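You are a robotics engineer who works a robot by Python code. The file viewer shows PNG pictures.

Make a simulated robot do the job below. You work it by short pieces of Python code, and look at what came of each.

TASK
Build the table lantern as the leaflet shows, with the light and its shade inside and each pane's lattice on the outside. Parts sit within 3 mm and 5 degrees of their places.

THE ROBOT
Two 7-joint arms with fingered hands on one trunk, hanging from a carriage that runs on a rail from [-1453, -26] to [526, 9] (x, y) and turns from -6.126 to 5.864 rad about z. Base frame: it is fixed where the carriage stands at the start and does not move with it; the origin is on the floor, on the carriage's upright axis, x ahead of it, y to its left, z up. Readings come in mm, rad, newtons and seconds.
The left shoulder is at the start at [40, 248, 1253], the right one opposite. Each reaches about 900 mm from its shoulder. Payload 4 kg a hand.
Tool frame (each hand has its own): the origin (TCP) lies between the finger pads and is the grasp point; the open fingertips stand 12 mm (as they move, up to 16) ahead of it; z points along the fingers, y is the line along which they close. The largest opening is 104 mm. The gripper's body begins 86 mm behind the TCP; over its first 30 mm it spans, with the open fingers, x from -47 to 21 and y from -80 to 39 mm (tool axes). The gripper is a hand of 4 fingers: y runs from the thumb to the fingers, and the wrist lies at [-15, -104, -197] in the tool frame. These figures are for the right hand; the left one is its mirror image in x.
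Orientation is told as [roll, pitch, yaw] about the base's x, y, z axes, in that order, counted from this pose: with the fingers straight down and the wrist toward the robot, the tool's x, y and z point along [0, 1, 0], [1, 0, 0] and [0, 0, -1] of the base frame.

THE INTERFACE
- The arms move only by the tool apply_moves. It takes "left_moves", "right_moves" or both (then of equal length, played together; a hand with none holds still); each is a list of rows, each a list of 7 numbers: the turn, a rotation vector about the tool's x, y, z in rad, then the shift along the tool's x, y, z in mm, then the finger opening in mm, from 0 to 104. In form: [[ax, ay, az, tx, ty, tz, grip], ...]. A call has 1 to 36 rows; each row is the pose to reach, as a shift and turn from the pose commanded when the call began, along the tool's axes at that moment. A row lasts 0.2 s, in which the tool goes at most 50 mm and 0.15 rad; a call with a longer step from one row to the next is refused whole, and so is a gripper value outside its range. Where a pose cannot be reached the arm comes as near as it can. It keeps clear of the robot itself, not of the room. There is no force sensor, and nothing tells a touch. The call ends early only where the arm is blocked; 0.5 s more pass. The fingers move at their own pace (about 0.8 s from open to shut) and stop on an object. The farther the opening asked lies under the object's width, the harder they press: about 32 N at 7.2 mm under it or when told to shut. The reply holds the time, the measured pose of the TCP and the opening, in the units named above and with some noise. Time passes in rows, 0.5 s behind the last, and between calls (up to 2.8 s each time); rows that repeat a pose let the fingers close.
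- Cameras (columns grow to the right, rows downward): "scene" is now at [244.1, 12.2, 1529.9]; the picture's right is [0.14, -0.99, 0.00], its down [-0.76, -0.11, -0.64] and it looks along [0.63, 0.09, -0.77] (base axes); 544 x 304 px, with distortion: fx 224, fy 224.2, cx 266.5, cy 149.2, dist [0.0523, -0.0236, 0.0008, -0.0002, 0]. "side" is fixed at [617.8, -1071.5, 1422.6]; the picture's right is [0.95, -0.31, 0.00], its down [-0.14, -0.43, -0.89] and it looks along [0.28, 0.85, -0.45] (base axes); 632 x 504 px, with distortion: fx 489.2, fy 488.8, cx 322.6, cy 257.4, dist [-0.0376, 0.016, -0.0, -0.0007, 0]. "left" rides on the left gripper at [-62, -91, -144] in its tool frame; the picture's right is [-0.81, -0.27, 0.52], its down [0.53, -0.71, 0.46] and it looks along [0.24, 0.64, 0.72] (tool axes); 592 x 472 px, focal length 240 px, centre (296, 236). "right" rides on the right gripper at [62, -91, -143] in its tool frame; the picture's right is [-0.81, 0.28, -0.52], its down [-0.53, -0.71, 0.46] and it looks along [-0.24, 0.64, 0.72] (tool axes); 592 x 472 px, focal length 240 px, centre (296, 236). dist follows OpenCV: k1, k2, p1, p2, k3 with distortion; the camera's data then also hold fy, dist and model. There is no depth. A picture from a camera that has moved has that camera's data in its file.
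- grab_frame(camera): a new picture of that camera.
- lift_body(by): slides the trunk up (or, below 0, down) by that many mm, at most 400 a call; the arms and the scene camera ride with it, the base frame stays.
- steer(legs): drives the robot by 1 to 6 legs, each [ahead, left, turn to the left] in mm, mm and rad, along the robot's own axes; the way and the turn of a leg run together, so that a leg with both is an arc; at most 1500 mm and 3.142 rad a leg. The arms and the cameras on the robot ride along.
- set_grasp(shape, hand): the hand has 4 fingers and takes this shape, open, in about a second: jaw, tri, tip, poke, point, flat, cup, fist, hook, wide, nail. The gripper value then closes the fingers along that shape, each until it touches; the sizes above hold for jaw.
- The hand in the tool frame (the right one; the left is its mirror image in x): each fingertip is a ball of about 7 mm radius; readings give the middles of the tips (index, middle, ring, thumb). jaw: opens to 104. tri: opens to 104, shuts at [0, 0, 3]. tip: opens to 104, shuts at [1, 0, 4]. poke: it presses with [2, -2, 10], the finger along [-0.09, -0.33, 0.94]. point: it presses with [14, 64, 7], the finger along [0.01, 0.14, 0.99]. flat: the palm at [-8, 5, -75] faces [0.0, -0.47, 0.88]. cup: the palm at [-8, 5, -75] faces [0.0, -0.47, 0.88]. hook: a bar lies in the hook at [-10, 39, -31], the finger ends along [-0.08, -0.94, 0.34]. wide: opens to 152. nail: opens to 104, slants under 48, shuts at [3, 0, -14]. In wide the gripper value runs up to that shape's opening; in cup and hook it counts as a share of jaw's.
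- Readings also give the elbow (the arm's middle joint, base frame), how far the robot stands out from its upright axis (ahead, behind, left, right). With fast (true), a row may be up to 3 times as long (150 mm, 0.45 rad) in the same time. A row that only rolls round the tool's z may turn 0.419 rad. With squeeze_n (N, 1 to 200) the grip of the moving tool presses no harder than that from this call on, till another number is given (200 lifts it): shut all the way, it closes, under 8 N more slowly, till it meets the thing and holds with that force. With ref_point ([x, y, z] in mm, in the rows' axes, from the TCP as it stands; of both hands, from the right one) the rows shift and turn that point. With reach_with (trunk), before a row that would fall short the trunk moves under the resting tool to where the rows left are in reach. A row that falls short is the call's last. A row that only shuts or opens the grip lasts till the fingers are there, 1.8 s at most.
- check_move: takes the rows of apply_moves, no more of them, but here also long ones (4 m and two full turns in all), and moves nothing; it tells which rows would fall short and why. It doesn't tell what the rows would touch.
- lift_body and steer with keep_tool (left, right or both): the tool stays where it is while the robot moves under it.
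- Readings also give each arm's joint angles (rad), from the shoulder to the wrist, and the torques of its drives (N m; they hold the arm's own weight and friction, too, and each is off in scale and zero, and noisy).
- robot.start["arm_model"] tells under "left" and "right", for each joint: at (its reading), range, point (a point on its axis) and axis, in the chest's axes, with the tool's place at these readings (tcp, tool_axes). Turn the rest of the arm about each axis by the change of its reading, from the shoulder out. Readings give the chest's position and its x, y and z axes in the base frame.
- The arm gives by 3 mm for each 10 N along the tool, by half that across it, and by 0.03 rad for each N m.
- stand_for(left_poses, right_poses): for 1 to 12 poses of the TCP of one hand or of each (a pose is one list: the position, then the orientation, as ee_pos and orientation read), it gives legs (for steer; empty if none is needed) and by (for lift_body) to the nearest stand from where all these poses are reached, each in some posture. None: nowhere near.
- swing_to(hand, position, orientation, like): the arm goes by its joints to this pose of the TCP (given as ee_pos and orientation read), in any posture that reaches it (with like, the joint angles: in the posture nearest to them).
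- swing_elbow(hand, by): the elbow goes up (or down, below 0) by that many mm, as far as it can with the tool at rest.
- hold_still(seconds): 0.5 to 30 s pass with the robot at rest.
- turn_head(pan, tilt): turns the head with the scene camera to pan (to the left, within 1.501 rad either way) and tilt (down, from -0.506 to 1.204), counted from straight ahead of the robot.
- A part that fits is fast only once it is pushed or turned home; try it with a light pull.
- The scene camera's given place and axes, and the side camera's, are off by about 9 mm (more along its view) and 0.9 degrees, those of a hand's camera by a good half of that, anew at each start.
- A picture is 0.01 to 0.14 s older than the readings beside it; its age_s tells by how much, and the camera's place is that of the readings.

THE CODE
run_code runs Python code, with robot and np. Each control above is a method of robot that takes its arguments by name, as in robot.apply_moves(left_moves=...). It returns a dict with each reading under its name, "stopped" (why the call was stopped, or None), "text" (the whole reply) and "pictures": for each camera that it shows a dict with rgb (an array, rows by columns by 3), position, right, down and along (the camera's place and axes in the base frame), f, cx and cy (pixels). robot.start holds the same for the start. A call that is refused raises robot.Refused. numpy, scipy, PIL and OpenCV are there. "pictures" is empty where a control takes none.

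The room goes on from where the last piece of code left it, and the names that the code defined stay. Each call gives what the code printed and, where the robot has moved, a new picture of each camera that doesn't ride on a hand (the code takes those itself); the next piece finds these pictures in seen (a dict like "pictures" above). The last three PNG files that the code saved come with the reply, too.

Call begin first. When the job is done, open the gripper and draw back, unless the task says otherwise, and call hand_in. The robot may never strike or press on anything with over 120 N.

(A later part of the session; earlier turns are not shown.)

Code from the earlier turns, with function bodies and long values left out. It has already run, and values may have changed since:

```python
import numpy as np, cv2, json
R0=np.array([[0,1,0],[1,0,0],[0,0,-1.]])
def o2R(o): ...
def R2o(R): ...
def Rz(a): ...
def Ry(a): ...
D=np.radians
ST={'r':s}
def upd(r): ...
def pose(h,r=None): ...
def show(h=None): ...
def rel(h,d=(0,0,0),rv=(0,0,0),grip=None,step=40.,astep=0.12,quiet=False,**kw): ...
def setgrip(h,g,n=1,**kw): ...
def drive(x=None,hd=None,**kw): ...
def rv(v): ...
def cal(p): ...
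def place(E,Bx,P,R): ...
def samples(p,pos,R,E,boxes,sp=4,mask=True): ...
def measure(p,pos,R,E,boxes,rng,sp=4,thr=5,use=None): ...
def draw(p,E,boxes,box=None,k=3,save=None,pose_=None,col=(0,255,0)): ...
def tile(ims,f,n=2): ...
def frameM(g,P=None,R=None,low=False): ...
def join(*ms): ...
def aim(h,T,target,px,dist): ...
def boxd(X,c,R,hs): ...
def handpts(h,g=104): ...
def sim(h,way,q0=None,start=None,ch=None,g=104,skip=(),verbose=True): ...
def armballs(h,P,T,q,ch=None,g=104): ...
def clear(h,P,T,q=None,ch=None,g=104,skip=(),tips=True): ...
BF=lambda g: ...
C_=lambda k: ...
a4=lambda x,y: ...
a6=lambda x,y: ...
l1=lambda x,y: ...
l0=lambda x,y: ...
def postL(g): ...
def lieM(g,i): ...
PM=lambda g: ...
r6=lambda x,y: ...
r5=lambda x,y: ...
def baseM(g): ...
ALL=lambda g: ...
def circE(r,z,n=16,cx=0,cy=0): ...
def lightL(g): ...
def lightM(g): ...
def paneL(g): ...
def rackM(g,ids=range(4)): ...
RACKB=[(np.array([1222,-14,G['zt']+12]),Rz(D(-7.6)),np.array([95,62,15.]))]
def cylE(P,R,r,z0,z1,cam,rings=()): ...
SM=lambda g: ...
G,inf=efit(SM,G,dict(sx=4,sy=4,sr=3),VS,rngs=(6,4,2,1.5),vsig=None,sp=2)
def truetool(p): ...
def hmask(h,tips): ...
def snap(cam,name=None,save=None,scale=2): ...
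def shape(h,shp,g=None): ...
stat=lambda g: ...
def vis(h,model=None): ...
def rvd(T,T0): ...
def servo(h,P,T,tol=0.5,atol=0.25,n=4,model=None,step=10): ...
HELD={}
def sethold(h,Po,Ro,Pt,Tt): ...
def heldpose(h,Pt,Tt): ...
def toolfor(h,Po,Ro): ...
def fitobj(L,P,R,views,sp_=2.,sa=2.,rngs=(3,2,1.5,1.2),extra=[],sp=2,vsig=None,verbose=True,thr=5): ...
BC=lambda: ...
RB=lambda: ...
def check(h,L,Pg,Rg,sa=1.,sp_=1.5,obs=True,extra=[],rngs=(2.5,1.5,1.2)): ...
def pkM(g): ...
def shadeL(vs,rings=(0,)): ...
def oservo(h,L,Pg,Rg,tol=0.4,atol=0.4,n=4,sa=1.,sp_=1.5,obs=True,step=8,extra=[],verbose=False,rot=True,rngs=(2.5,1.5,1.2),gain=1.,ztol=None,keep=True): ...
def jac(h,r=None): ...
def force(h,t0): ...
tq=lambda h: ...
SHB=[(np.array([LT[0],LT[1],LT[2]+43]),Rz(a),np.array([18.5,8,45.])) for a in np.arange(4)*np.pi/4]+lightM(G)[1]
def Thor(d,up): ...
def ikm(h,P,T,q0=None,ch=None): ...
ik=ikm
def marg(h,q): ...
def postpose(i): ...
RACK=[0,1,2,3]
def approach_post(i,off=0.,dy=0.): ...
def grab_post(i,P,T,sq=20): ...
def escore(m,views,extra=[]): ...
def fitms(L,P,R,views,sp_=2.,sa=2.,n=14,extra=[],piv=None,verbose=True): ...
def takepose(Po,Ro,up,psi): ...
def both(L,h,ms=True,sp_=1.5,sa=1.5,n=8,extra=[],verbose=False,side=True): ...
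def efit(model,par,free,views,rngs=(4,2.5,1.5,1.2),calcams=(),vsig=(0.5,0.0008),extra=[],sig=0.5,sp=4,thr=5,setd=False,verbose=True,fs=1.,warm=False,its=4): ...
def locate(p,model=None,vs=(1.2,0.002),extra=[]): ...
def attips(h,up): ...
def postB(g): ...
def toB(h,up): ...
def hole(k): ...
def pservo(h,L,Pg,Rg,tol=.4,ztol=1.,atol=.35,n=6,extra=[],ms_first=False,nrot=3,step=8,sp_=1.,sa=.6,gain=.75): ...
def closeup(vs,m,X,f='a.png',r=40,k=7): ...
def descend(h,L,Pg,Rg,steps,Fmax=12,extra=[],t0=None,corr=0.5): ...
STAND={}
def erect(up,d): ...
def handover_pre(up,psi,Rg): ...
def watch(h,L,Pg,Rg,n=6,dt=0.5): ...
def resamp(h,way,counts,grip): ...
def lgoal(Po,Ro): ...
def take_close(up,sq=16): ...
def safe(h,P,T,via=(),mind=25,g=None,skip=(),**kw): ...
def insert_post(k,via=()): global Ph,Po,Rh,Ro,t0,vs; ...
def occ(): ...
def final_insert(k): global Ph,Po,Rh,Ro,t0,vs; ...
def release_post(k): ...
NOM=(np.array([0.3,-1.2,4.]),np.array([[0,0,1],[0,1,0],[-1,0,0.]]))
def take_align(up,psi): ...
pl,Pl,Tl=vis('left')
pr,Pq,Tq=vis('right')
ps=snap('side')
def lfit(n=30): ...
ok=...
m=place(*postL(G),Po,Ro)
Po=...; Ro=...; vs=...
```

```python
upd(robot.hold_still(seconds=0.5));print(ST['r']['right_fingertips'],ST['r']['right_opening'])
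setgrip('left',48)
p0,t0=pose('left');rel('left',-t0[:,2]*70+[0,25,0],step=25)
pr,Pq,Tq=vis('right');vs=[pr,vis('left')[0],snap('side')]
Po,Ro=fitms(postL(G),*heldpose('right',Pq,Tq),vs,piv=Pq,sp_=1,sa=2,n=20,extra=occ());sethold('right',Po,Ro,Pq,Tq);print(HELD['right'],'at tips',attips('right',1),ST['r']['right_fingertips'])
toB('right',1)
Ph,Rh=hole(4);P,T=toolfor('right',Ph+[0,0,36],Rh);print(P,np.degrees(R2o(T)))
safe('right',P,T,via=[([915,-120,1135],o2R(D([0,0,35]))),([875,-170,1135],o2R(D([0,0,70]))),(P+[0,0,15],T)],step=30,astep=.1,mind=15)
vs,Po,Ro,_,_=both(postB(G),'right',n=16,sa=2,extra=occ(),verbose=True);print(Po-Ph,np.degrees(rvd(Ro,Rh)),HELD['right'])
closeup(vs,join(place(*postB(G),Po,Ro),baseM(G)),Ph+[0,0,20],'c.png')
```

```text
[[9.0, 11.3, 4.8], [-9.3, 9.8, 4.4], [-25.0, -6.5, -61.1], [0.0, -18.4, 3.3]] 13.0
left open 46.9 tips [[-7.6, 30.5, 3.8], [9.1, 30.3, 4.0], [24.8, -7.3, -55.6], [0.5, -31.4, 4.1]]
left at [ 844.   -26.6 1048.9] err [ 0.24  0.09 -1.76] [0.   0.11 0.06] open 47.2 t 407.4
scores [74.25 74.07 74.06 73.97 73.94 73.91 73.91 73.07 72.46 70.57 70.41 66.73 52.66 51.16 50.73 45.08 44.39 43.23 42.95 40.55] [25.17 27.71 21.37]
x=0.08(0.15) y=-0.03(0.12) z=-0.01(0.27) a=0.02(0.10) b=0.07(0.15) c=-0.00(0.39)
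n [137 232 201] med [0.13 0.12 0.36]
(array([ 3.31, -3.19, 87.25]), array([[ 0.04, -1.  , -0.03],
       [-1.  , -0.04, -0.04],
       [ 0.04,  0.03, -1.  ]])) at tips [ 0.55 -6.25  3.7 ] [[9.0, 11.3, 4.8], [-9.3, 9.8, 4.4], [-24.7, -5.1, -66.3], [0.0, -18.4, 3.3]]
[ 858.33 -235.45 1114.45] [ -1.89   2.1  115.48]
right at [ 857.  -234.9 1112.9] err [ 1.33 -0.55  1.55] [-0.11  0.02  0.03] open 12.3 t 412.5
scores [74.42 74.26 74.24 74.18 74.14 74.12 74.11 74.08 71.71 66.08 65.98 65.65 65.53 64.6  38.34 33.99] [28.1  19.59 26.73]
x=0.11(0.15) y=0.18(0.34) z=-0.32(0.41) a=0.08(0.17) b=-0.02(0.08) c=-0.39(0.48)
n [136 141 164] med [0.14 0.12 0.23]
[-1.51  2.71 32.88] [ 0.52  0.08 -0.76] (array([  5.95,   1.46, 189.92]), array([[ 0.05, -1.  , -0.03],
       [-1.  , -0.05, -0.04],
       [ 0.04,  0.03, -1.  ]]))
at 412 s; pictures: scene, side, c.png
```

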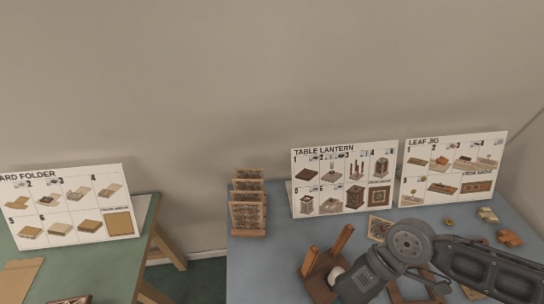

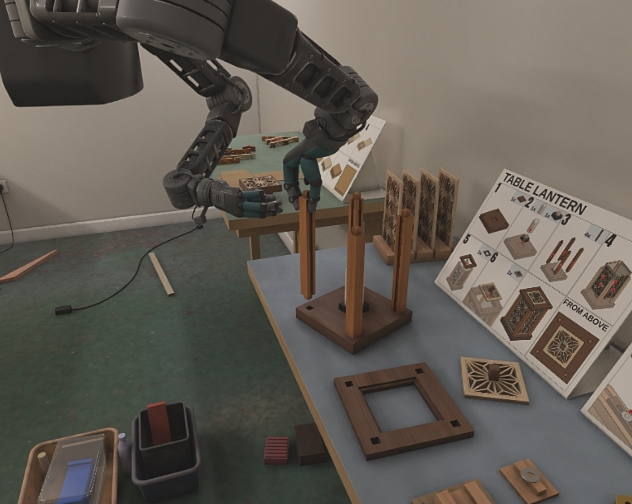

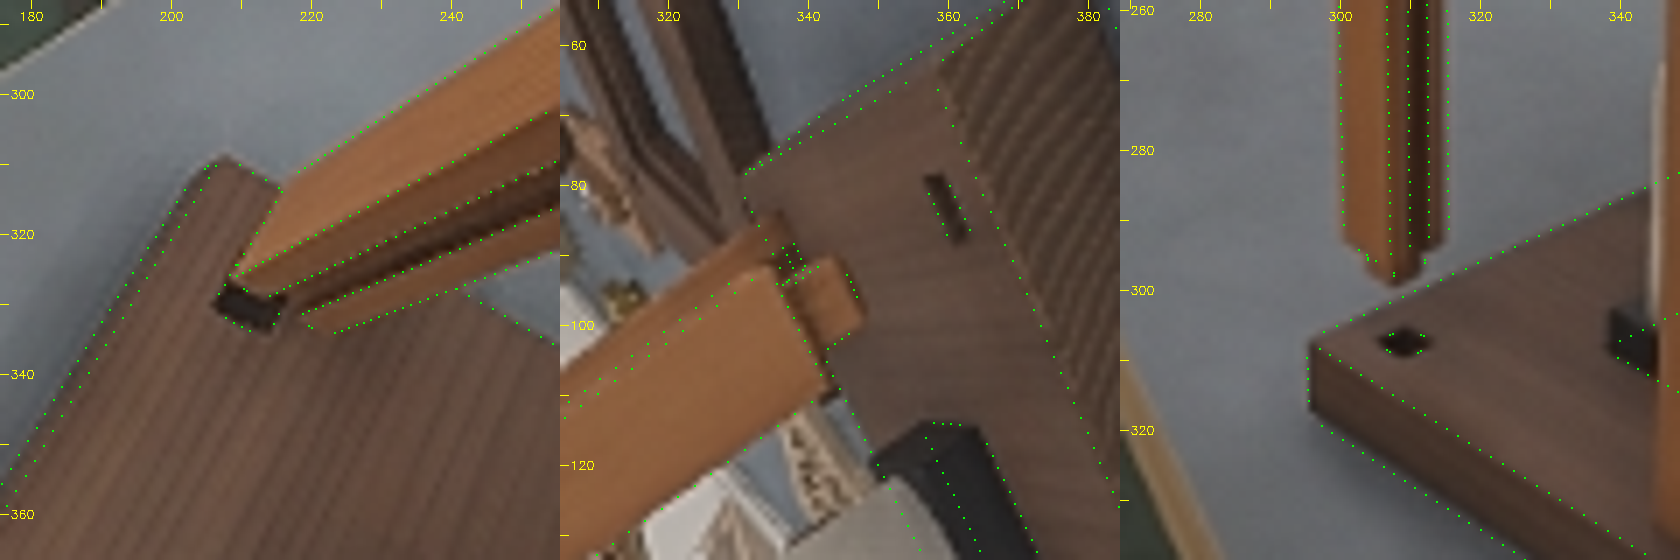

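```python
vs,Po,Ro=pservo('right',postB(G),Ph+[0,0,19],Rh,tol=1.5,ztol=2,n=2,atol=.6,extra=occ())
final_insert(4)
if Po[2]-Ph[2]<2.3:
    rel('right',[0,0,2.5],quiet=True);release_post(4)
```

```text
err [  1.51  -2.66 -13.88] [-0.48 -0.09  0.62] inhand [  5.97   1.44 189.92]
 err [-4.84 -0.14 -3.24] [-0.64  1.05 -0.43] inhand [  1.23   1.39 189.17]
  WARN locate left [0.22719500483696445] [245] [ 0.07 -0.1  -0.14]
 err [-1.23 -1.45  0.21] [-0.34  0.37 -0.29] inhand [  1.85   2.05 189.4 ]
 err [-1.24 -1.51 -3.3 ] [-0.36  0.38 -0.46] inhand [  1.82   2.1  189.39]
 err [-0.93 -0.81 -1.04] [-0.36  0.56 -0.23] inhand [  1.08   2.05 189.38]
 err [-0.82  0.57  1.2 ] [-0.32  0.66 -0.01] inhand [  0.72   1.7  189.48]
 err [ 0.05 -0.17  0.71] [-0.33  0.64  0.31] inhand [  0.71   1.79 189.69]
  WARN locate left [0.223317759335522] [247] [ 0.42  0.09 -0.08]
h 10.65 xy [ 0.27 -0.03] rot [-0.11  0.71  0.48] tool z 1088.47 F [-0. -0. -0.]
  WARN locate left [0.2280794639609478] [245] [0.4  0.03 0.05]
h 8.57 xy [0.15 0.31] rot [0.01 0.64 0.45] tool z 1086.51 F [-0.1 -0.4  0.5]
h 3.67 xy [0.1  0.21] rot [0.13 0.64 0.42] tool z 1081.68 F [-0.3 -0.7  1.5]
h 1.50 xy [0.09 0.21] rot [0.12 0.72 0.48] tool z 1079.11 F [-0.4 -0.5  1.1]
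h 1.13 xy [0.01 0.05] rot [0.2  0.95 1.22] tool z 1078.43 F [-0.2 -0.2  2.4]
  WARN locate left [0.22949760466558733] [248] [0.33 0.22 0.02]
h 0.78 xy [0.04 0.26] rot [0.08 0.84 1.56] tool z 1077.58 F [ 0.5 -0.4  5.4]
[[9.0, 10.8, 4.2], [-9.0, 9.6, 2.6], [-24.7, -5.1, -66.3], [0.0, -18.1, 2.7]]
right open 46.0 tips [[8.9, 29.8, 3.7], [-9.9, 28.7, 4.0], [-25.7, -6.6, -56.5], [-0.5, -31.8, 2.8]]
right at [ 854.2 -237.  1146.4] err [1.4 0.3 1.9] [-0.   -0.    0.11] open 46.1 t 424.5
  WARN locate left [0.2255022771559944] [247] [0.43 0.09 0.16]
scores [71.78 71.7  71.66 71.66 71.65] [25.33 19.28 27.18]
x=0.15(0.16) y=0.10(0.28) z=-0.15(0.30) a=-0.00(0.12) b=-0.05(0.07) c=-0.22(0.35)
n [131 165 165] med [0.19 0.11 0.17]
post 4 [ 0.08 -0.24  0.86] [-0.03  0.08 -0.99]
at 425 s; pictures: scene, side, c.png, b.png
```

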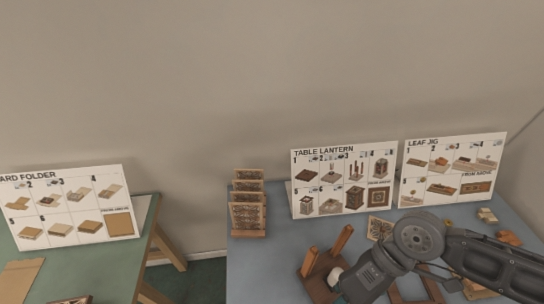

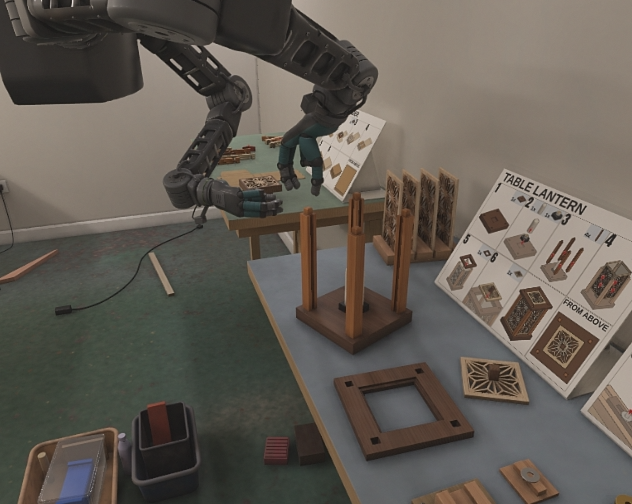

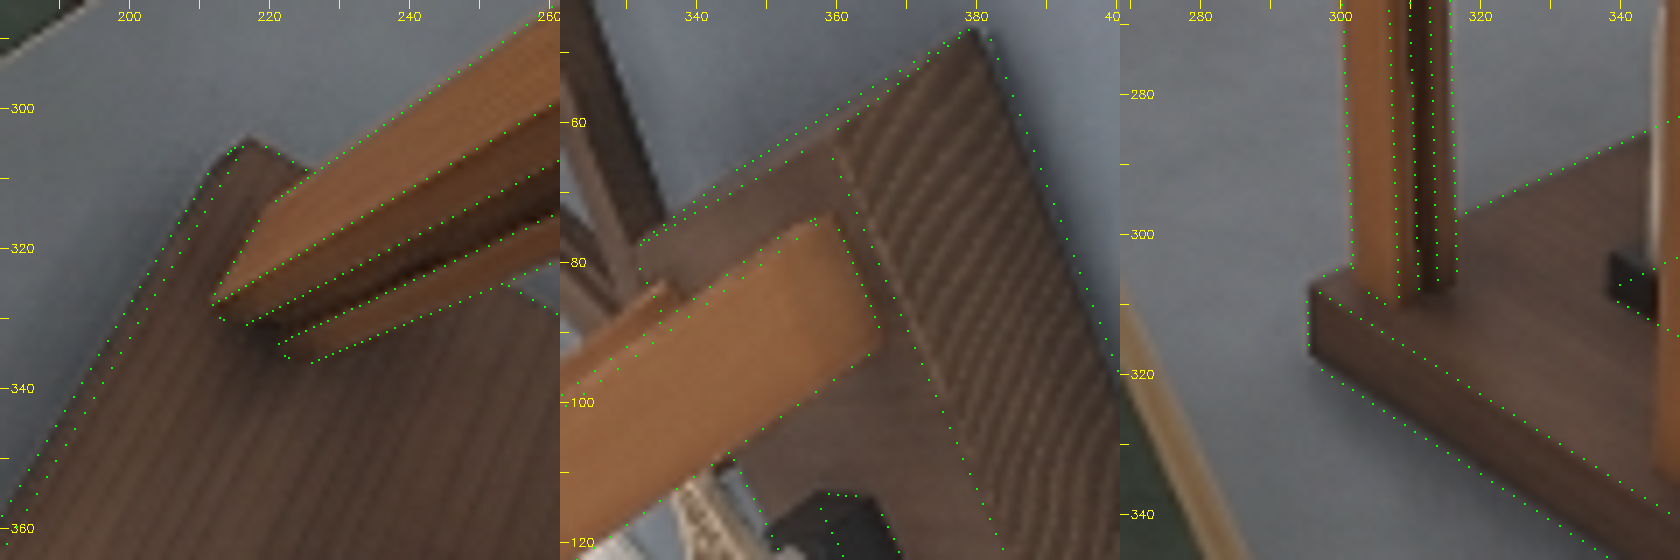

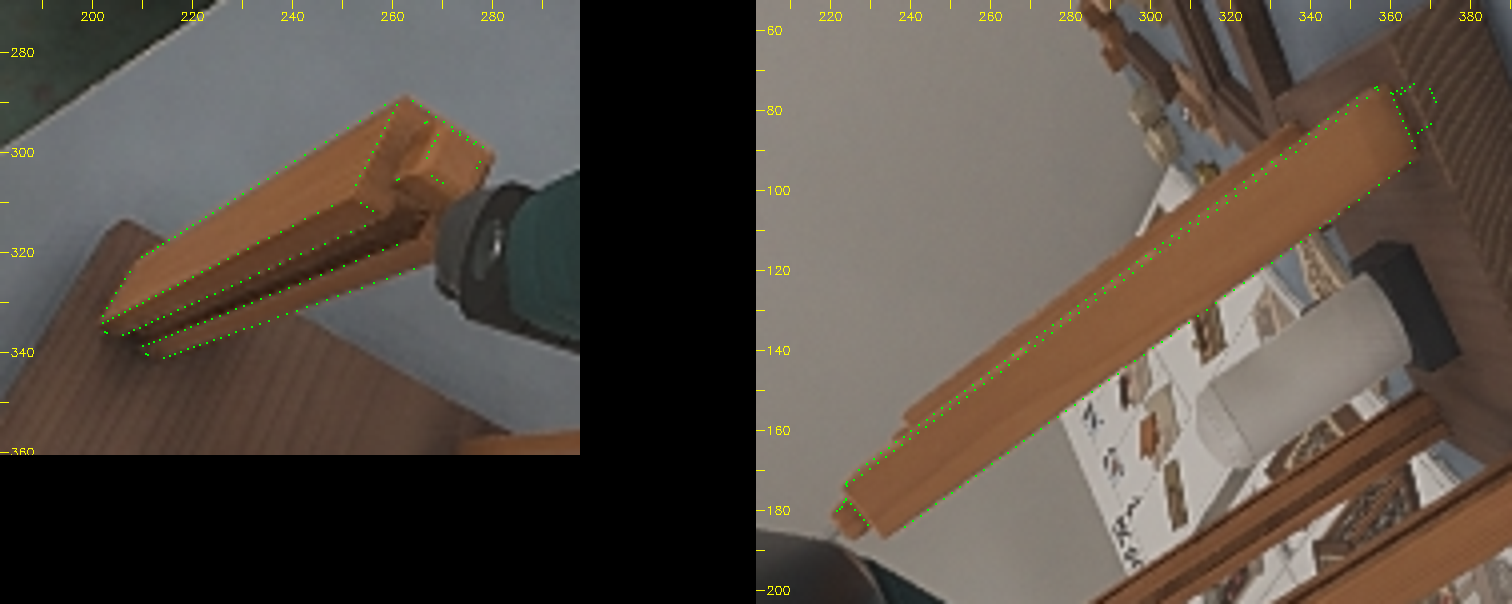

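```python
VT=[]
p0,t0=pose('right');rel('right',[0,0,25])
for P,o in[([930,-300,1180],[0,0,70]),([1000,-330,1175],[0,10,25]),([930,-370,1175],[10,5,-10])]:
    safe('right',P,o2R(D(o)),mind=30);VT.append(vis('right')[0])
safe('left',[900,-60,1170],o2R(D([15,-10,-50])),via=[([850,0,1150],None)]);VT.append(vis('left')[0]);VT.append(snap('side'))
def postsM(g):
    ms=[]
    for k in STAND:
        Ph,Rh=hole(k);ms.append(place(*postB(g),Ph+[g['%dx'%k],g['%dy'%k],g['pz']],rv(D([g['%da'%k],g['%db'%k],g['%dc'%k]]))@Rh))
    return join(*ms)
G['pz']=1.3
for k in STAND:
    for c in'xyabc': G['%d%s'%(k,c)]=0.
PFREE={'%d%s'%(k,c):(.4 if c in'xy' else .5 if c in'ab' else 2.) for k in STAND for c in'xyabc'}
G,inf=efit(lambda g:join(postsM(g),baseM(g)),G,dict(PFREE,pz=1.),VT,rngs=(2.5,1.5,1.2),vsig=(1.,0.002),extra=SHB,setd=True,warm=True)
m=join(postsM(G),baseM(G));draw(VT[0],*m,k=4,save='a.png');draw(VT[3],*m,k=3,save='b.png')
```

```text
right at [ 855.9 -236.  1172.8] err [-1.7 -1.  -1.4] [ 0.    0.   -0.11] open 45.9 t 425.2
right at [ 928.2 -299.7 1177.6] err [ 1.8 -0.3  2.4] [ 0.21 -0.26 -0.24] open 45.9 t 427.0
right at [1002.5 -330.7 1178.5] err [-2.5  0.7 -3.5] [-0.14  0.16  0.14] open 45.9 t 428.7
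right at [ 929.  -368.7 1174.7] err [ 1.  -1.3  0.3] [-0.13  0.1   0.21] open 45.9 t 430.4
left at [ 901.6  -60.9 1169. ] err [-1.6  0.9  1. ] [-0.33  0.26  0.46] open 47.2 t 433.8
2x=0.08(0.27) 2y=0.05(0.21) 2a=0.03(0.09) 2b=0.09(0.12) 2c=-0.06(0.66) 3x=-0.25(0.20) 3y=0.17(0.24) 3a=0.07(0.09) 3b=0.18(0.08) 3c=0.37(0.46) 1x=0.06(0.22) 1y=0.06(0.23) 1a=-0.02(0.09) 1b=0.14(0.09) 1c=-0.03(0.51) 4x=0.16(0.16) 4y=0.01(0.26) 4a=-0.00(0.09) 4b=0.07(0.06) 4c=-1.22(0.36) pz=0.64(0.32)
n [472 536 566 644 475] med [0.16 0.16 0.14 0.18 0.19]
at 434 s; pictures: scene, side, a.png, b.png
```

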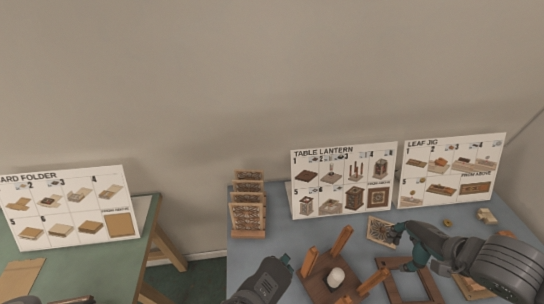

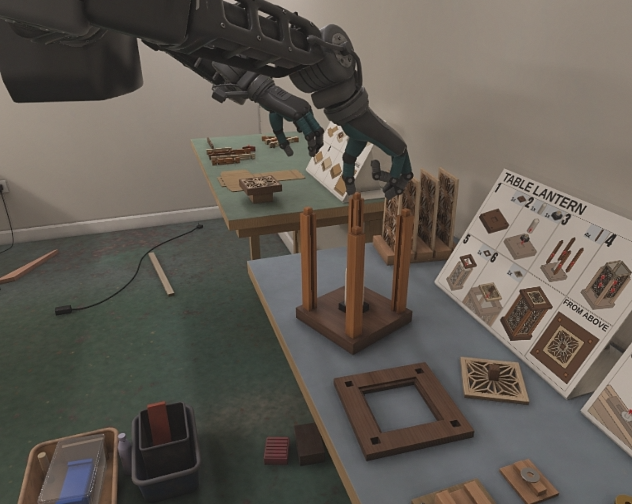

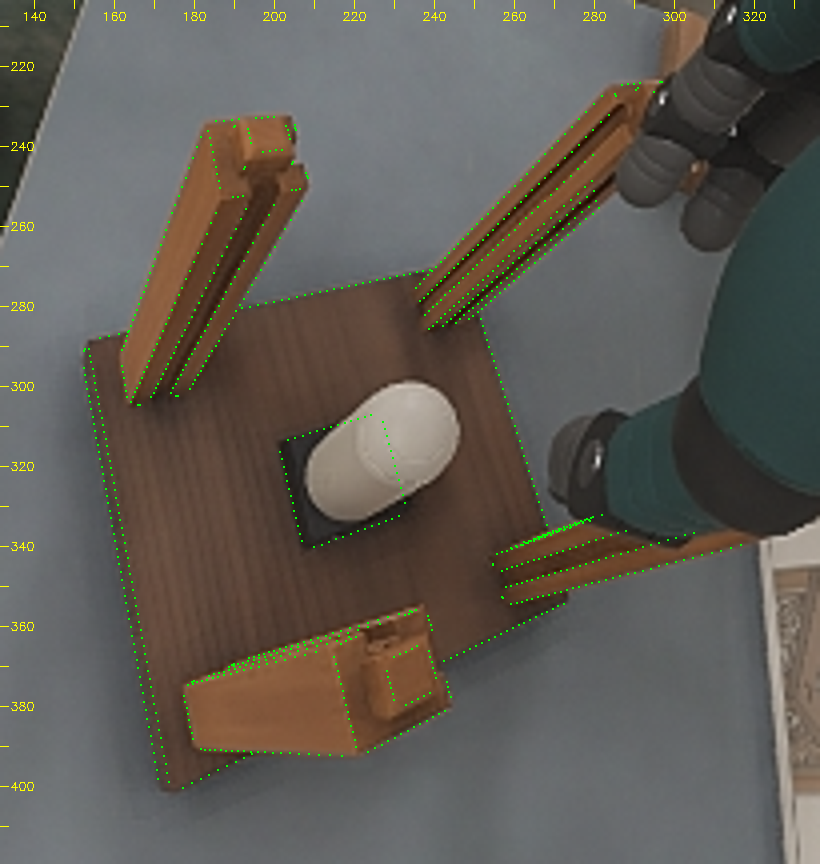

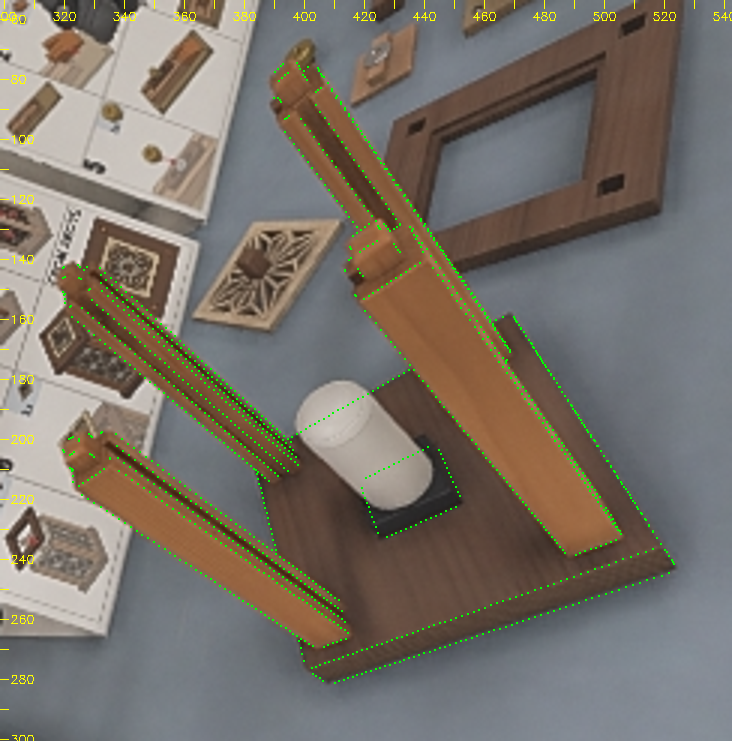

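```python
def chs(x,hd,z): return np.array([x,x*35/1979+1,z]),Rz(hd)
SIDE={'a':203.3,'b':293.3,'c':113.3,'d':23.3}
def slot(sd_):
    a=D(G['ba']+SIDE[sd_]-23.3);n=np.array([np.cos(a),np.sin(a),0])
    return BC()+n*G['pitch']/2+[0,0,1.],Rz(a+np.pi)   # pane frame: x points inward (lattice on -x)
def panepose(i): return np.array([G['q%dx'%i],G['q%dy'%i],G['qz']]),Rz(D(G['q%da'%i]))@Ry(D(G['q%dt'%i]))
QL=np.array([0.82,0.3,-1.0,1.6,0.6,-1.3,0.5]);QR=np.array([0.8,0.6,-1.2,1.6,0.8,-1.0,0.3])
def planpane(h,i,sd_,psi,ch):
    Pp,_=panepose(i);Ps,_=slot(sd_);T0=o2R(D([0,0,-7]));T1=o2R(D([0,0,psi]));Tm=o2R(D([0,0,(psi-7)/2]))
    q,e0=ik(h,Pp,T0,QL if h=='left' else QR,ch);m0=marg(h,q);out=[round(e0),m0];start=(Pp,T0)
    for P,T in[(Pp+[0,0,60],T0),([1080,-100,1320],Tm),(Ps+[0,0,430],T1),(Ps+[0,0,200],T1)]:
        e,w,q=sim(h,[(P,T)],q0=q,start=start,ch=ch,g=10,skip=('rack',),verbose=False);start=(np.array(P,float),T);out+=[round(e),marg(h,q)]
    return out
for hd,z in[(-0.2,1450),(0.1,1500),(0.1,1560)]:
    for i,sd_,psi in[(0,'b',113.3),(1,'a',23.3)]: print('R',hd,z,i,sd_,planpane('right',i,sd_,psi,chs(520,hd,z)))
for hd,z in[(-0.6,1500),(-0.9,1500),(-0.9,1570)]:
    for i,sd_,psi in[(2,'d',-156.7),(3,'c',-66.7),(1,'a',23.3)]: print('L',hd,z,i,sd_,planpane('left',i,sd_,psi,chs(504,hd,z)))
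```

```text
R -0.2 1450 0 b [0, (0.37, 2), 0, (0.41, 2), 0, (0.78, 6), 0, (0.38, 6), 0, (0.56, 5)]
R -0.2 1450 1 a [0, (0.26, 2), 0, (0.31, 2), 0, (0.63, 6), 0, (0.15, 4), 0, (0.27, 4)]
R 0.1 1500 0 b [0, (0.72, 6), 0, (0.6, 6), 0, (0.63, 4), 0, (0.36, 6), 0, (0.75, 6)]
R 0.1 1500 1 a [0, (0.67, 2), 0, (0.69, 6), 0, (0.48, 4), 22, (0.01, 4), 20, (0.18, 4)]
R 0.1 1560 0 b [0, (0.67, 2), 0, (0.72, 6), 0, (0.63, 4), 0, (0.44, 6), 0, (0.73, 6)]
R 0.1 1560 1 a [0, (0.61, 2), 0, (0.67, 2), 0, (0.48, 4), 19, (0.01, 4), 6, (0.33, 4)]
L -0.6 1500 2 d [0, (0.87, 6), 0, (0.75, 6), 0, (0.6, 6), 0, (0.46, 6), 0, (0.69, 6)]
L -0.6 1500 3 c [0, (0.95, 6), 0, (0.82, 6), 0, (0.43, 4), 0, (0.36, 4), 0, (0.56, 4)]
L -0.6 1500 1 a [0, (0.8, 6), 0, (0.68, 6), 0, (0.23, 6), 0, (0.31, 2), 0, (0.3, 2)]
L -0.9 1500 2 d [0, (0.82, 4), 0, (0.7, 6), 0, (0.37, 4), 0, (0.46, 6), 0, (0.76, 6)]
L -0.9 1500 3 c [0, (0.96, 6), 0, (0.86, 6), 0, (0.18, 4), 0, (0.1, 4), 0, (0.33, 4)]
L -0.9 1500 1 a [0, (0.64, 4), 0, (0.53, 4), 0, (0.17, 6), 0, (0.37, 3), 0, (0.22, 7)]
L -0.9 1570 2 d [0, (0.98, 4), 0, (0.84, 4), 0, (0.38, 4), 0, (0.01, 1), 106, (0.01, 1)]
L -0.9 1570 3 c [0, (1.12, 6), 0, (1.01, 6), 0, (0.19, 4), 0, (0.12, 4), 65, (0.01, 1)]
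L -0.9 1570 1 a [0, (0.8, 4), 0, (0.66, 4), 0, (0.19, 6), 0, (0.28, 7), 0, (0.27, 7)]
at 434 s; pictures: none, as the robot has not moved
```

```python
upd(robot.lift_body(by=45));drive(hd=0.0);show()
STATIC=[lambda g:baseM(g),lambda g:frameM(g,low=True),lambda g:(np.zeros((0,2,3)),SHB),lambda g:postsM(g),lambda g:(rackM(g,RACK)[0],rackM(g,RACK)[1]+RACKB) if RACK else (np.zeros((0,2,3)),RACKB)]
safe('left',[900,160,1130],o2R(D([10,-5,-35])))
setgrip('right',22)
def panegrip(i,dz=6.5):
    Pp,Rp=panepose(i);T=Rp@R0;return Pp+Rp[:,2]*(3.7-dz),T
P,T=panegrip(0)
safe('right',P+[0,0,45],T,via=[([1080,-130,1200],T)],mind=10,g=22)
servo('right',P+[0,0,25],T,tol=.8,atol=.4,n=2)
p,Pt,Tt=vis('right');pl,_,_=vis('left');m=stat(G);draw(p,*m,k=2,box=(0,0,592,472),save='a.png');draw(pl,*m,k=2,box=(0,0,592,472),save='b.png')
```

```text
[503.0, 9.5, 0.014]
left [906.7, 21.2, 1214.3] [ 15.47 -10.08 -39.02] open 47.2 q [0.84, 0.614, -1.332, 2.356, 0.209, -1.459, 0.778] elb [755.1, 419.7, 1318.2]
right [998.2, -275.4, 1219.6] [9.97 5.1  1.6 ] open 45.9 q [1.84, 1.337, -2.1, 2.124, 1.11, -0.827, 1.016] elb [650.6, -545.5, 1511.4]
t 436.2 robot [503.0, 9.5, 0.014] chest [504.7, 8.4, 1500.5]
left at [ 898.8  161.  1130. ] err [ 1.2 -1.   0. ] [-0.11 -0.01 -0.11] open 47.3 t 437.7
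right open 21.4 tips [[8.7, 15.0, 4.1], [-8.9, 15.7, 2.6], [-25.7, -6.6, -56.5], [-1.3, -17.1, 2.7]]
right at [1151.1   -6.9 1113.7] err [3.3 0.5 2.6] [ 0.34 -0.06 -0.05] open 22.9 t 441.5
 servo [  3.7    0.2  -16.03] [ 0.34 -0.11 -0.04] [255] [0.17]
 servo [-2.54  0.71 -2.44] [-0.22 -0.04 -0.03] [237] [0.21]
 servo [-1.44  0.46 -1.92] [-0.22  0.06 -0.  ] [239] [0.19]
  WARN locate left [0.34981723391195574] [723] [ 1.44  0.59 -0.32]
at 443 s; pictures: scene, side, a.png, b.png
```

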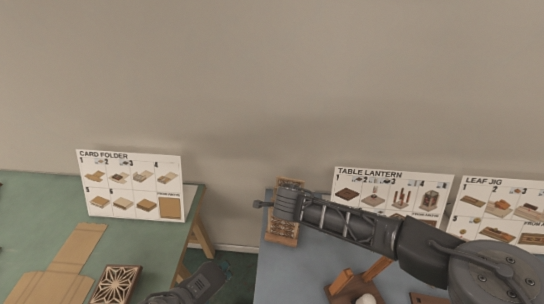

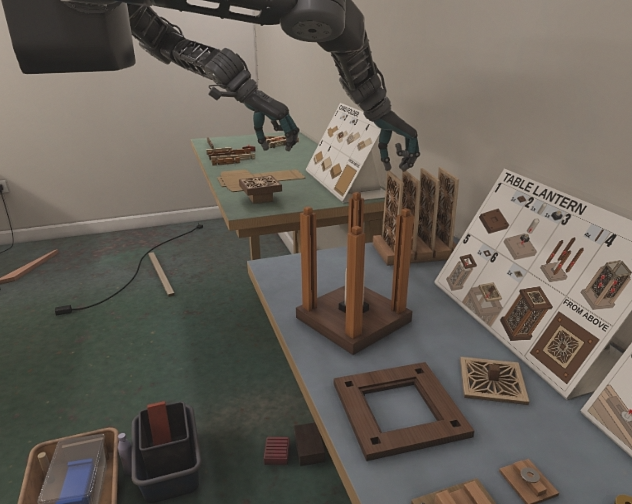

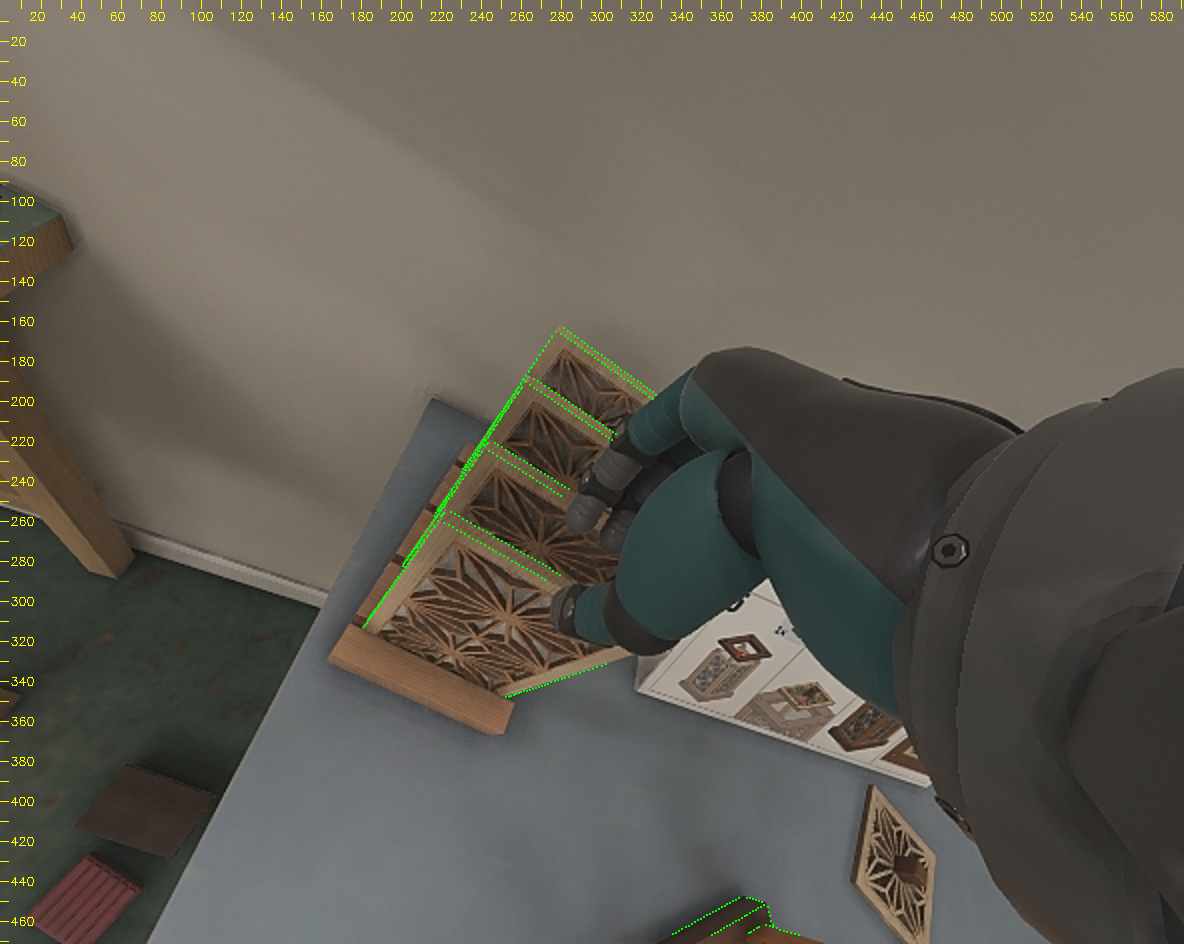

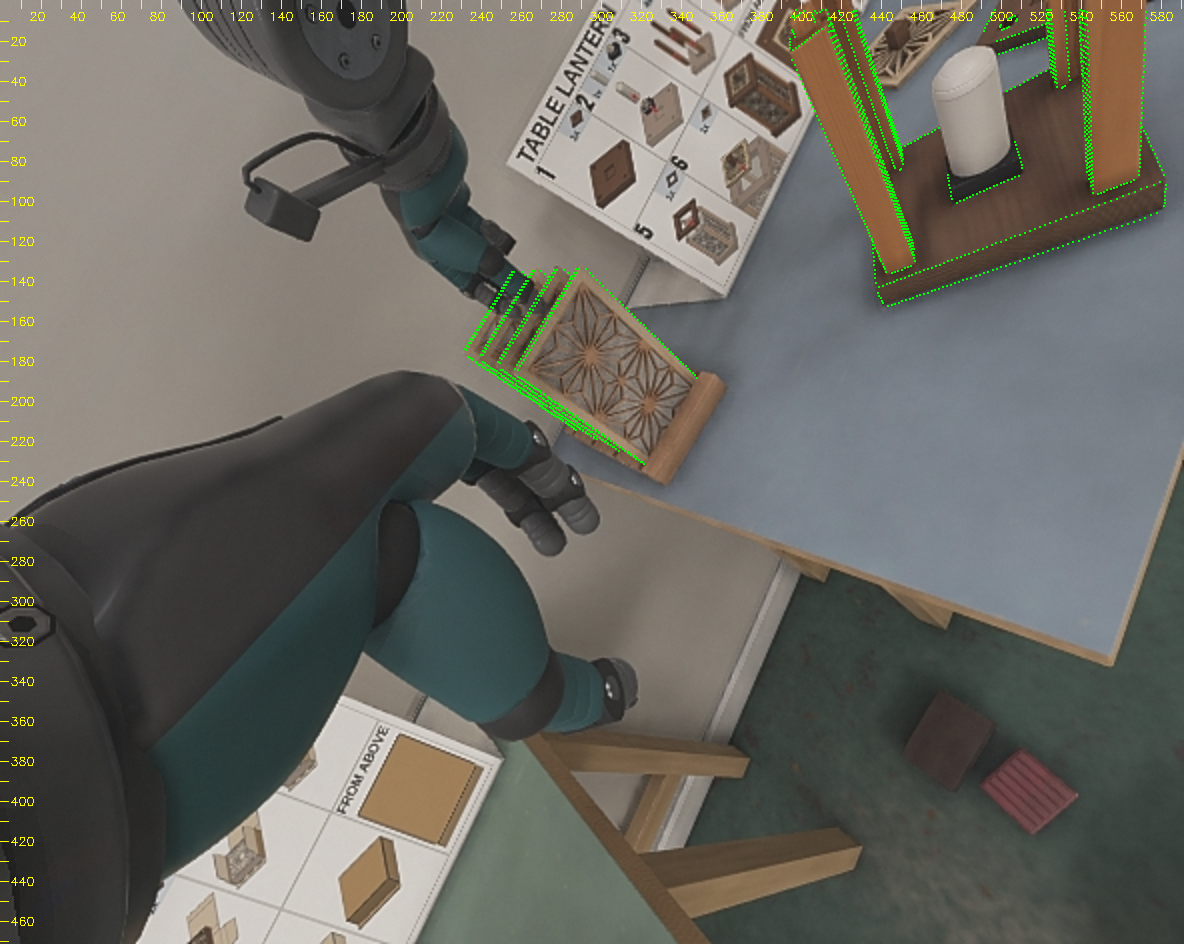

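```python
import inspect
show()
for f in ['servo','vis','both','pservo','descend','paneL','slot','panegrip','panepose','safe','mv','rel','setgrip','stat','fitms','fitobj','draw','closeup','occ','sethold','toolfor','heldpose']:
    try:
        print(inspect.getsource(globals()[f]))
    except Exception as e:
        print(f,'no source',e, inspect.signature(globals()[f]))
print(G)
```

```text
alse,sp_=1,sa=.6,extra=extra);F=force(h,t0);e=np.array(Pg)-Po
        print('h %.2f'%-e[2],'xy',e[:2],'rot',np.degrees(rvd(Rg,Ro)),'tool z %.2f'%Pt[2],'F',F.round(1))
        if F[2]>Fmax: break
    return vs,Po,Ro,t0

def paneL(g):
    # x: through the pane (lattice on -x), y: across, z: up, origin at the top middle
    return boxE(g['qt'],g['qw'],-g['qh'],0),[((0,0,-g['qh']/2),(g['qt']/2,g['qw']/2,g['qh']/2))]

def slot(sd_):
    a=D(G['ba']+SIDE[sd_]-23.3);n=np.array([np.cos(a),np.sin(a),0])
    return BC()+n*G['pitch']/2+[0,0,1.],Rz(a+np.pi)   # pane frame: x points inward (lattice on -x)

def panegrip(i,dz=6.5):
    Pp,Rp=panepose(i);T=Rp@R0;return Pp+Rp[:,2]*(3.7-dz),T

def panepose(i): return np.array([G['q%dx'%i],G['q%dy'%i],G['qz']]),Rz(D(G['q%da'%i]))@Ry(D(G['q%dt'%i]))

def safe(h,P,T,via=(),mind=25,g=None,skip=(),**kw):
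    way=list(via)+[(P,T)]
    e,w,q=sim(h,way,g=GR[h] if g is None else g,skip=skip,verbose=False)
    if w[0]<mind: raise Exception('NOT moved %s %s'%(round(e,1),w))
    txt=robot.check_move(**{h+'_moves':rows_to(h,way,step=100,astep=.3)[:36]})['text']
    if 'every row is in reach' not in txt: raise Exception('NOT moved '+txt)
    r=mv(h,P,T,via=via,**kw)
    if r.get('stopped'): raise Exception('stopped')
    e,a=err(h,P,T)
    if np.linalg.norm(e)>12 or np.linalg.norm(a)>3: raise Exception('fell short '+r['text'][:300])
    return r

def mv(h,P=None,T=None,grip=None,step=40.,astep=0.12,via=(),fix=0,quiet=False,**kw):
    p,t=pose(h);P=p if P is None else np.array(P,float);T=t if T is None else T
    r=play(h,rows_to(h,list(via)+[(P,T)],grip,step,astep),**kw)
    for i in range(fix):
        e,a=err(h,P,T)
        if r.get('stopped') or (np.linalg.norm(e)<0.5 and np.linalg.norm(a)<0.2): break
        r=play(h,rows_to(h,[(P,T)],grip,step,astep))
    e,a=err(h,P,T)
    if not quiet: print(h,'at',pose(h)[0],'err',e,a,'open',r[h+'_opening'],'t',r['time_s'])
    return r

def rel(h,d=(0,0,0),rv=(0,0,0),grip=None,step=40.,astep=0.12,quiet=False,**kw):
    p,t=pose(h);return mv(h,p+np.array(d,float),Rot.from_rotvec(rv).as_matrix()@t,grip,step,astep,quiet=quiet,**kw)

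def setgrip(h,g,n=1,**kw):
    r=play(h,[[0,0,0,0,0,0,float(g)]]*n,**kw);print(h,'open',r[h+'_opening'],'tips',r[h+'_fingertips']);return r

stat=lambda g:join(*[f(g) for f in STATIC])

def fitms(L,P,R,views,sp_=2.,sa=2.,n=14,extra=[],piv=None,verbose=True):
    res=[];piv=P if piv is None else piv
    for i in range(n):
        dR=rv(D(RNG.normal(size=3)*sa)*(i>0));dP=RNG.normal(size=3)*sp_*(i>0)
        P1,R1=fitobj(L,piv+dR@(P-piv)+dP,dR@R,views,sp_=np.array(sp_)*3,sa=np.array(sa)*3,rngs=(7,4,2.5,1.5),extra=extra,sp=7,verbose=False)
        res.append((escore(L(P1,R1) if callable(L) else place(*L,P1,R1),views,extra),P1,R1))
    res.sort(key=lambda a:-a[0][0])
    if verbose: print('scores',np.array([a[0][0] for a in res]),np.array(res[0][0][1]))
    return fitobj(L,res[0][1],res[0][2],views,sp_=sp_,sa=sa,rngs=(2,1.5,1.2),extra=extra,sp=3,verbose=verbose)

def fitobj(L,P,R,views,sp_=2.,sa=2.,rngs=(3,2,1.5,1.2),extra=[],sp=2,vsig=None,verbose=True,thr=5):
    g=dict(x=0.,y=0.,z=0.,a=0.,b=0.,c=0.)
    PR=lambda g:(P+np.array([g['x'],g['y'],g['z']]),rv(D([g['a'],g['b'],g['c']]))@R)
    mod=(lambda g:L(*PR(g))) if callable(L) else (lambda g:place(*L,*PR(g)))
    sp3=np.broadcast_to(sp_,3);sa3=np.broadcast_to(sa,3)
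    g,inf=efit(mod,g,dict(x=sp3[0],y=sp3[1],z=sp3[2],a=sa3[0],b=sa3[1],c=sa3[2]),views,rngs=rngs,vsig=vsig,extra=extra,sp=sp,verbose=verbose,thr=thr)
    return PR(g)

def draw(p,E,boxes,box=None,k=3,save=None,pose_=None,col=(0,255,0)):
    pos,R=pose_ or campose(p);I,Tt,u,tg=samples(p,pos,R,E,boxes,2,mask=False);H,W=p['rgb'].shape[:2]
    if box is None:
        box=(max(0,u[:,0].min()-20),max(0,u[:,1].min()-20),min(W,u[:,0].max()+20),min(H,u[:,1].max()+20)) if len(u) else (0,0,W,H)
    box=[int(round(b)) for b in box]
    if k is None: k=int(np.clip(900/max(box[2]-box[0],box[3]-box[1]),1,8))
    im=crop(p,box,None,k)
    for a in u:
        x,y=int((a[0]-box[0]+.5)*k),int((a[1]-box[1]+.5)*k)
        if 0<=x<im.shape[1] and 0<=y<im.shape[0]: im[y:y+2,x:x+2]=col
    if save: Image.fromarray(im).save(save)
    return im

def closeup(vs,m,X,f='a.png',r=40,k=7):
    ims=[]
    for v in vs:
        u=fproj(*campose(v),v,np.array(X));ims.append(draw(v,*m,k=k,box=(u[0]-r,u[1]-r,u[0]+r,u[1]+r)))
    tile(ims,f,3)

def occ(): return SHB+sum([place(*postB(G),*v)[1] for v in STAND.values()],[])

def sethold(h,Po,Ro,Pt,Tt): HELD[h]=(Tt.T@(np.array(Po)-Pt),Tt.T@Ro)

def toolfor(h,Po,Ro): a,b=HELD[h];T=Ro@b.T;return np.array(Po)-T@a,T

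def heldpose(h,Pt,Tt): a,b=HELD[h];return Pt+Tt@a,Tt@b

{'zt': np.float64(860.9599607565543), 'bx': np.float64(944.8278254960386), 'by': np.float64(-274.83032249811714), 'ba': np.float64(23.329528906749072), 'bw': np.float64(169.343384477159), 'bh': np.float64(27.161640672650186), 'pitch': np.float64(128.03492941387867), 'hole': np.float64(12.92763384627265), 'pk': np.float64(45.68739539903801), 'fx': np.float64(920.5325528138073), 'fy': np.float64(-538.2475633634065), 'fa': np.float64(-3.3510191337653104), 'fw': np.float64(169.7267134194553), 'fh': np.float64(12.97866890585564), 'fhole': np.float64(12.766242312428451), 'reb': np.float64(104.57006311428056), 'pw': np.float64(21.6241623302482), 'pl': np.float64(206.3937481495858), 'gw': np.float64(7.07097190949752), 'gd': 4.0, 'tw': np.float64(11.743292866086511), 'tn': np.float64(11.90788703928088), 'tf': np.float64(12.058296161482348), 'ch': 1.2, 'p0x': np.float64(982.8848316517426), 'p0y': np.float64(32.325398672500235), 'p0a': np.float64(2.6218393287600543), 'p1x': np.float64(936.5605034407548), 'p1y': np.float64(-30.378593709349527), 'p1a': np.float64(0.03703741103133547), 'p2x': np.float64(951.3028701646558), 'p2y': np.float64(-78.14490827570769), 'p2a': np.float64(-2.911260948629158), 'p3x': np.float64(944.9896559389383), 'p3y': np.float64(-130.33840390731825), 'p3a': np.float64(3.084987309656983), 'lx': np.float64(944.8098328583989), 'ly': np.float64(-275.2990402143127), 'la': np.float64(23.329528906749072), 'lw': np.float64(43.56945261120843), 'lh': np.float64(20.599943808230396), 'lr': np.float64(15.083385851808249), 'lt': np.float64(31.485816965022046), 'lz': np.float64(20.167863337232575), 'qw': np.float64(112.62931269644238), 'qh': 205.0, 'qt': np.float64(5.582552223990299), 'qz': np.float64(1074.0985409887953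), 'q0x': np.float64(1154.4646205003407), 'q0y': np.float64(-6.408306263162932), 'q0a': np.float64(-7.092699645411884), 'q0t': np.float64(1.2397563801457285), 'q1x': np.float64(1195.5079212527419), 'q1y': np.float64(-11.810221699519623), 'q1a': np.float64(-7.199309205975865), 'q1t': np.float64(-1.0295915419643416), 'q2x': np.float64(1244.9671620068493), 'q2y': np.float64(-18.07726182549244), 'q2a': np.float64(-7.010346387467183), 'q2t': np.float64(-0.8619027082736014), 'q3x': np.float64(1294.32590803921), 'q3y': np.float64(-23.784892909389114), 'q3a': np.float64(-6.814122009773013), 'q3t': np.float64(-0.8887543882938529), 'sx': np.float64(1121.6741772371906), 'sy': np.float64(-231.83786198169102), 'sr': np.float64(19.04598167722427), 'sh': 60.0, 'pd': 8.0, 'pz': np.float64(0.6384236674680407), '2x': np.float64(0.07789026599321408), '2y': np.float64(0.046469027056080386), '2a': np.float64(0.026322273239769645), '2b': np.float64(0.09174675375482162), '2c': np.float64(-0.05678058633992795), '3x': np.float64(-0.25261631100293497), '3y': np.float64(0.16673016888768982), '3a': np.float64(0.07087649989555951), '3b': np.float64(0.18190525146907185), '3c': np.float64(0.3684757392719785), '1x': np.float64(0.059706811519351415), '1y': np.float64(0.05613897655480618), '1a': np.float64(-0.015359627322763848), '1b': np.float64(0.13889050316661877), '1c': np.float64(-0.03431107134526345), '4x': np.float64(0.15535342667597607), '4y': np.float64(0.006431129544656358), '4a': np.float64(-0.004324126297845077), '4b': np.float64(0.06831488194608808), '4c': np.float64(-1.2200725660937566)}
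at 443 s; pictures: none, as the robot has not moved
```

```python
show()
```

```text
left [897.9, 161.0, 1130.4] [ 10.2   -4.87 -34.89] open 47.3 q [0.684, 1.107, -1.314, 2.381, 0.272, -1.019, 0.801] elb [652.5, 536.9, 1373.7]
right [1154.9, -6.0, 1098.8] [ 0.29  1.32 -7.1 ] open 22.9 q [1.456, 0.185, -1.993, 1.208, 0.916, -0.97, 1.538] elb [868.6, -268.9, 1449.3]
t 442.8 robot [503.0, 9.5, 0.014] chest [504.7, 8.4, 1500.6]
at 443 s; pictures: none, as the robot has not moved
```

```python
P,T=panegrip(0);print(P,np.degrees(R2o(T)))
p,Pt,Tt=vis('right');print(Pt,np.degrees(rvd(T,Tt)),p['inf'])
pl,Pl,Tl=vis('left');print(Pl,pl['inf'])
draw(p,*stat(G),box=(0,0,592,472),k=2,save='a.png')
draw(pl,*stat(G),box=(0,0,592,472),k=2,save='b.png');
```

```text
[1154.4   -6.4 1071.3] [ 0.    1.24 -7.09]
[1155.84   -6.85 1098.23] [-0.22  0.06 -0.01] {'sd': {}, 'cal': {}, 'calsd': array([], dtype=float64), 'd': array([[ 0.58, -0.44, -0.36, -0.  , -0.  ,  0.  ]]), 'cp': [(array([1070.4 ,   66.07, 1252.9 ]), array([[ 0.18, -0.78,  0.6 ],
       [-0.84, -0.43, -0.31],
       [ 0.51, -0.45, -0.74]]))], 'n': array([239]), 'med': [0.172713001964849], 'score': 21.57282829284668}
  WARN locate left [0.34665223242984944] [729] [ 1.49  0.56 -0.35]
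[ 899.2   161.52 1130.64] {'sd': {}, 'cal': {}, 'calsd': array([], dtype=float64), 'd': array([[ 1.49,  0.56, -0.35, -0.  ,  0.  , -0.  ]]), 'cp': [(array([ 769.57,  138.18, 1253.63]), array([[-0.59, -0.21,  0.78],
       [-0.45,  0.89, -0.1 ],
       [-0.67, -0.41, -0.62]]))], 'n': array([729]), 'med': [0.34665223242984944], 'score': 20.02342414855957}
at 443 s; pictures: a.png, b.png
```

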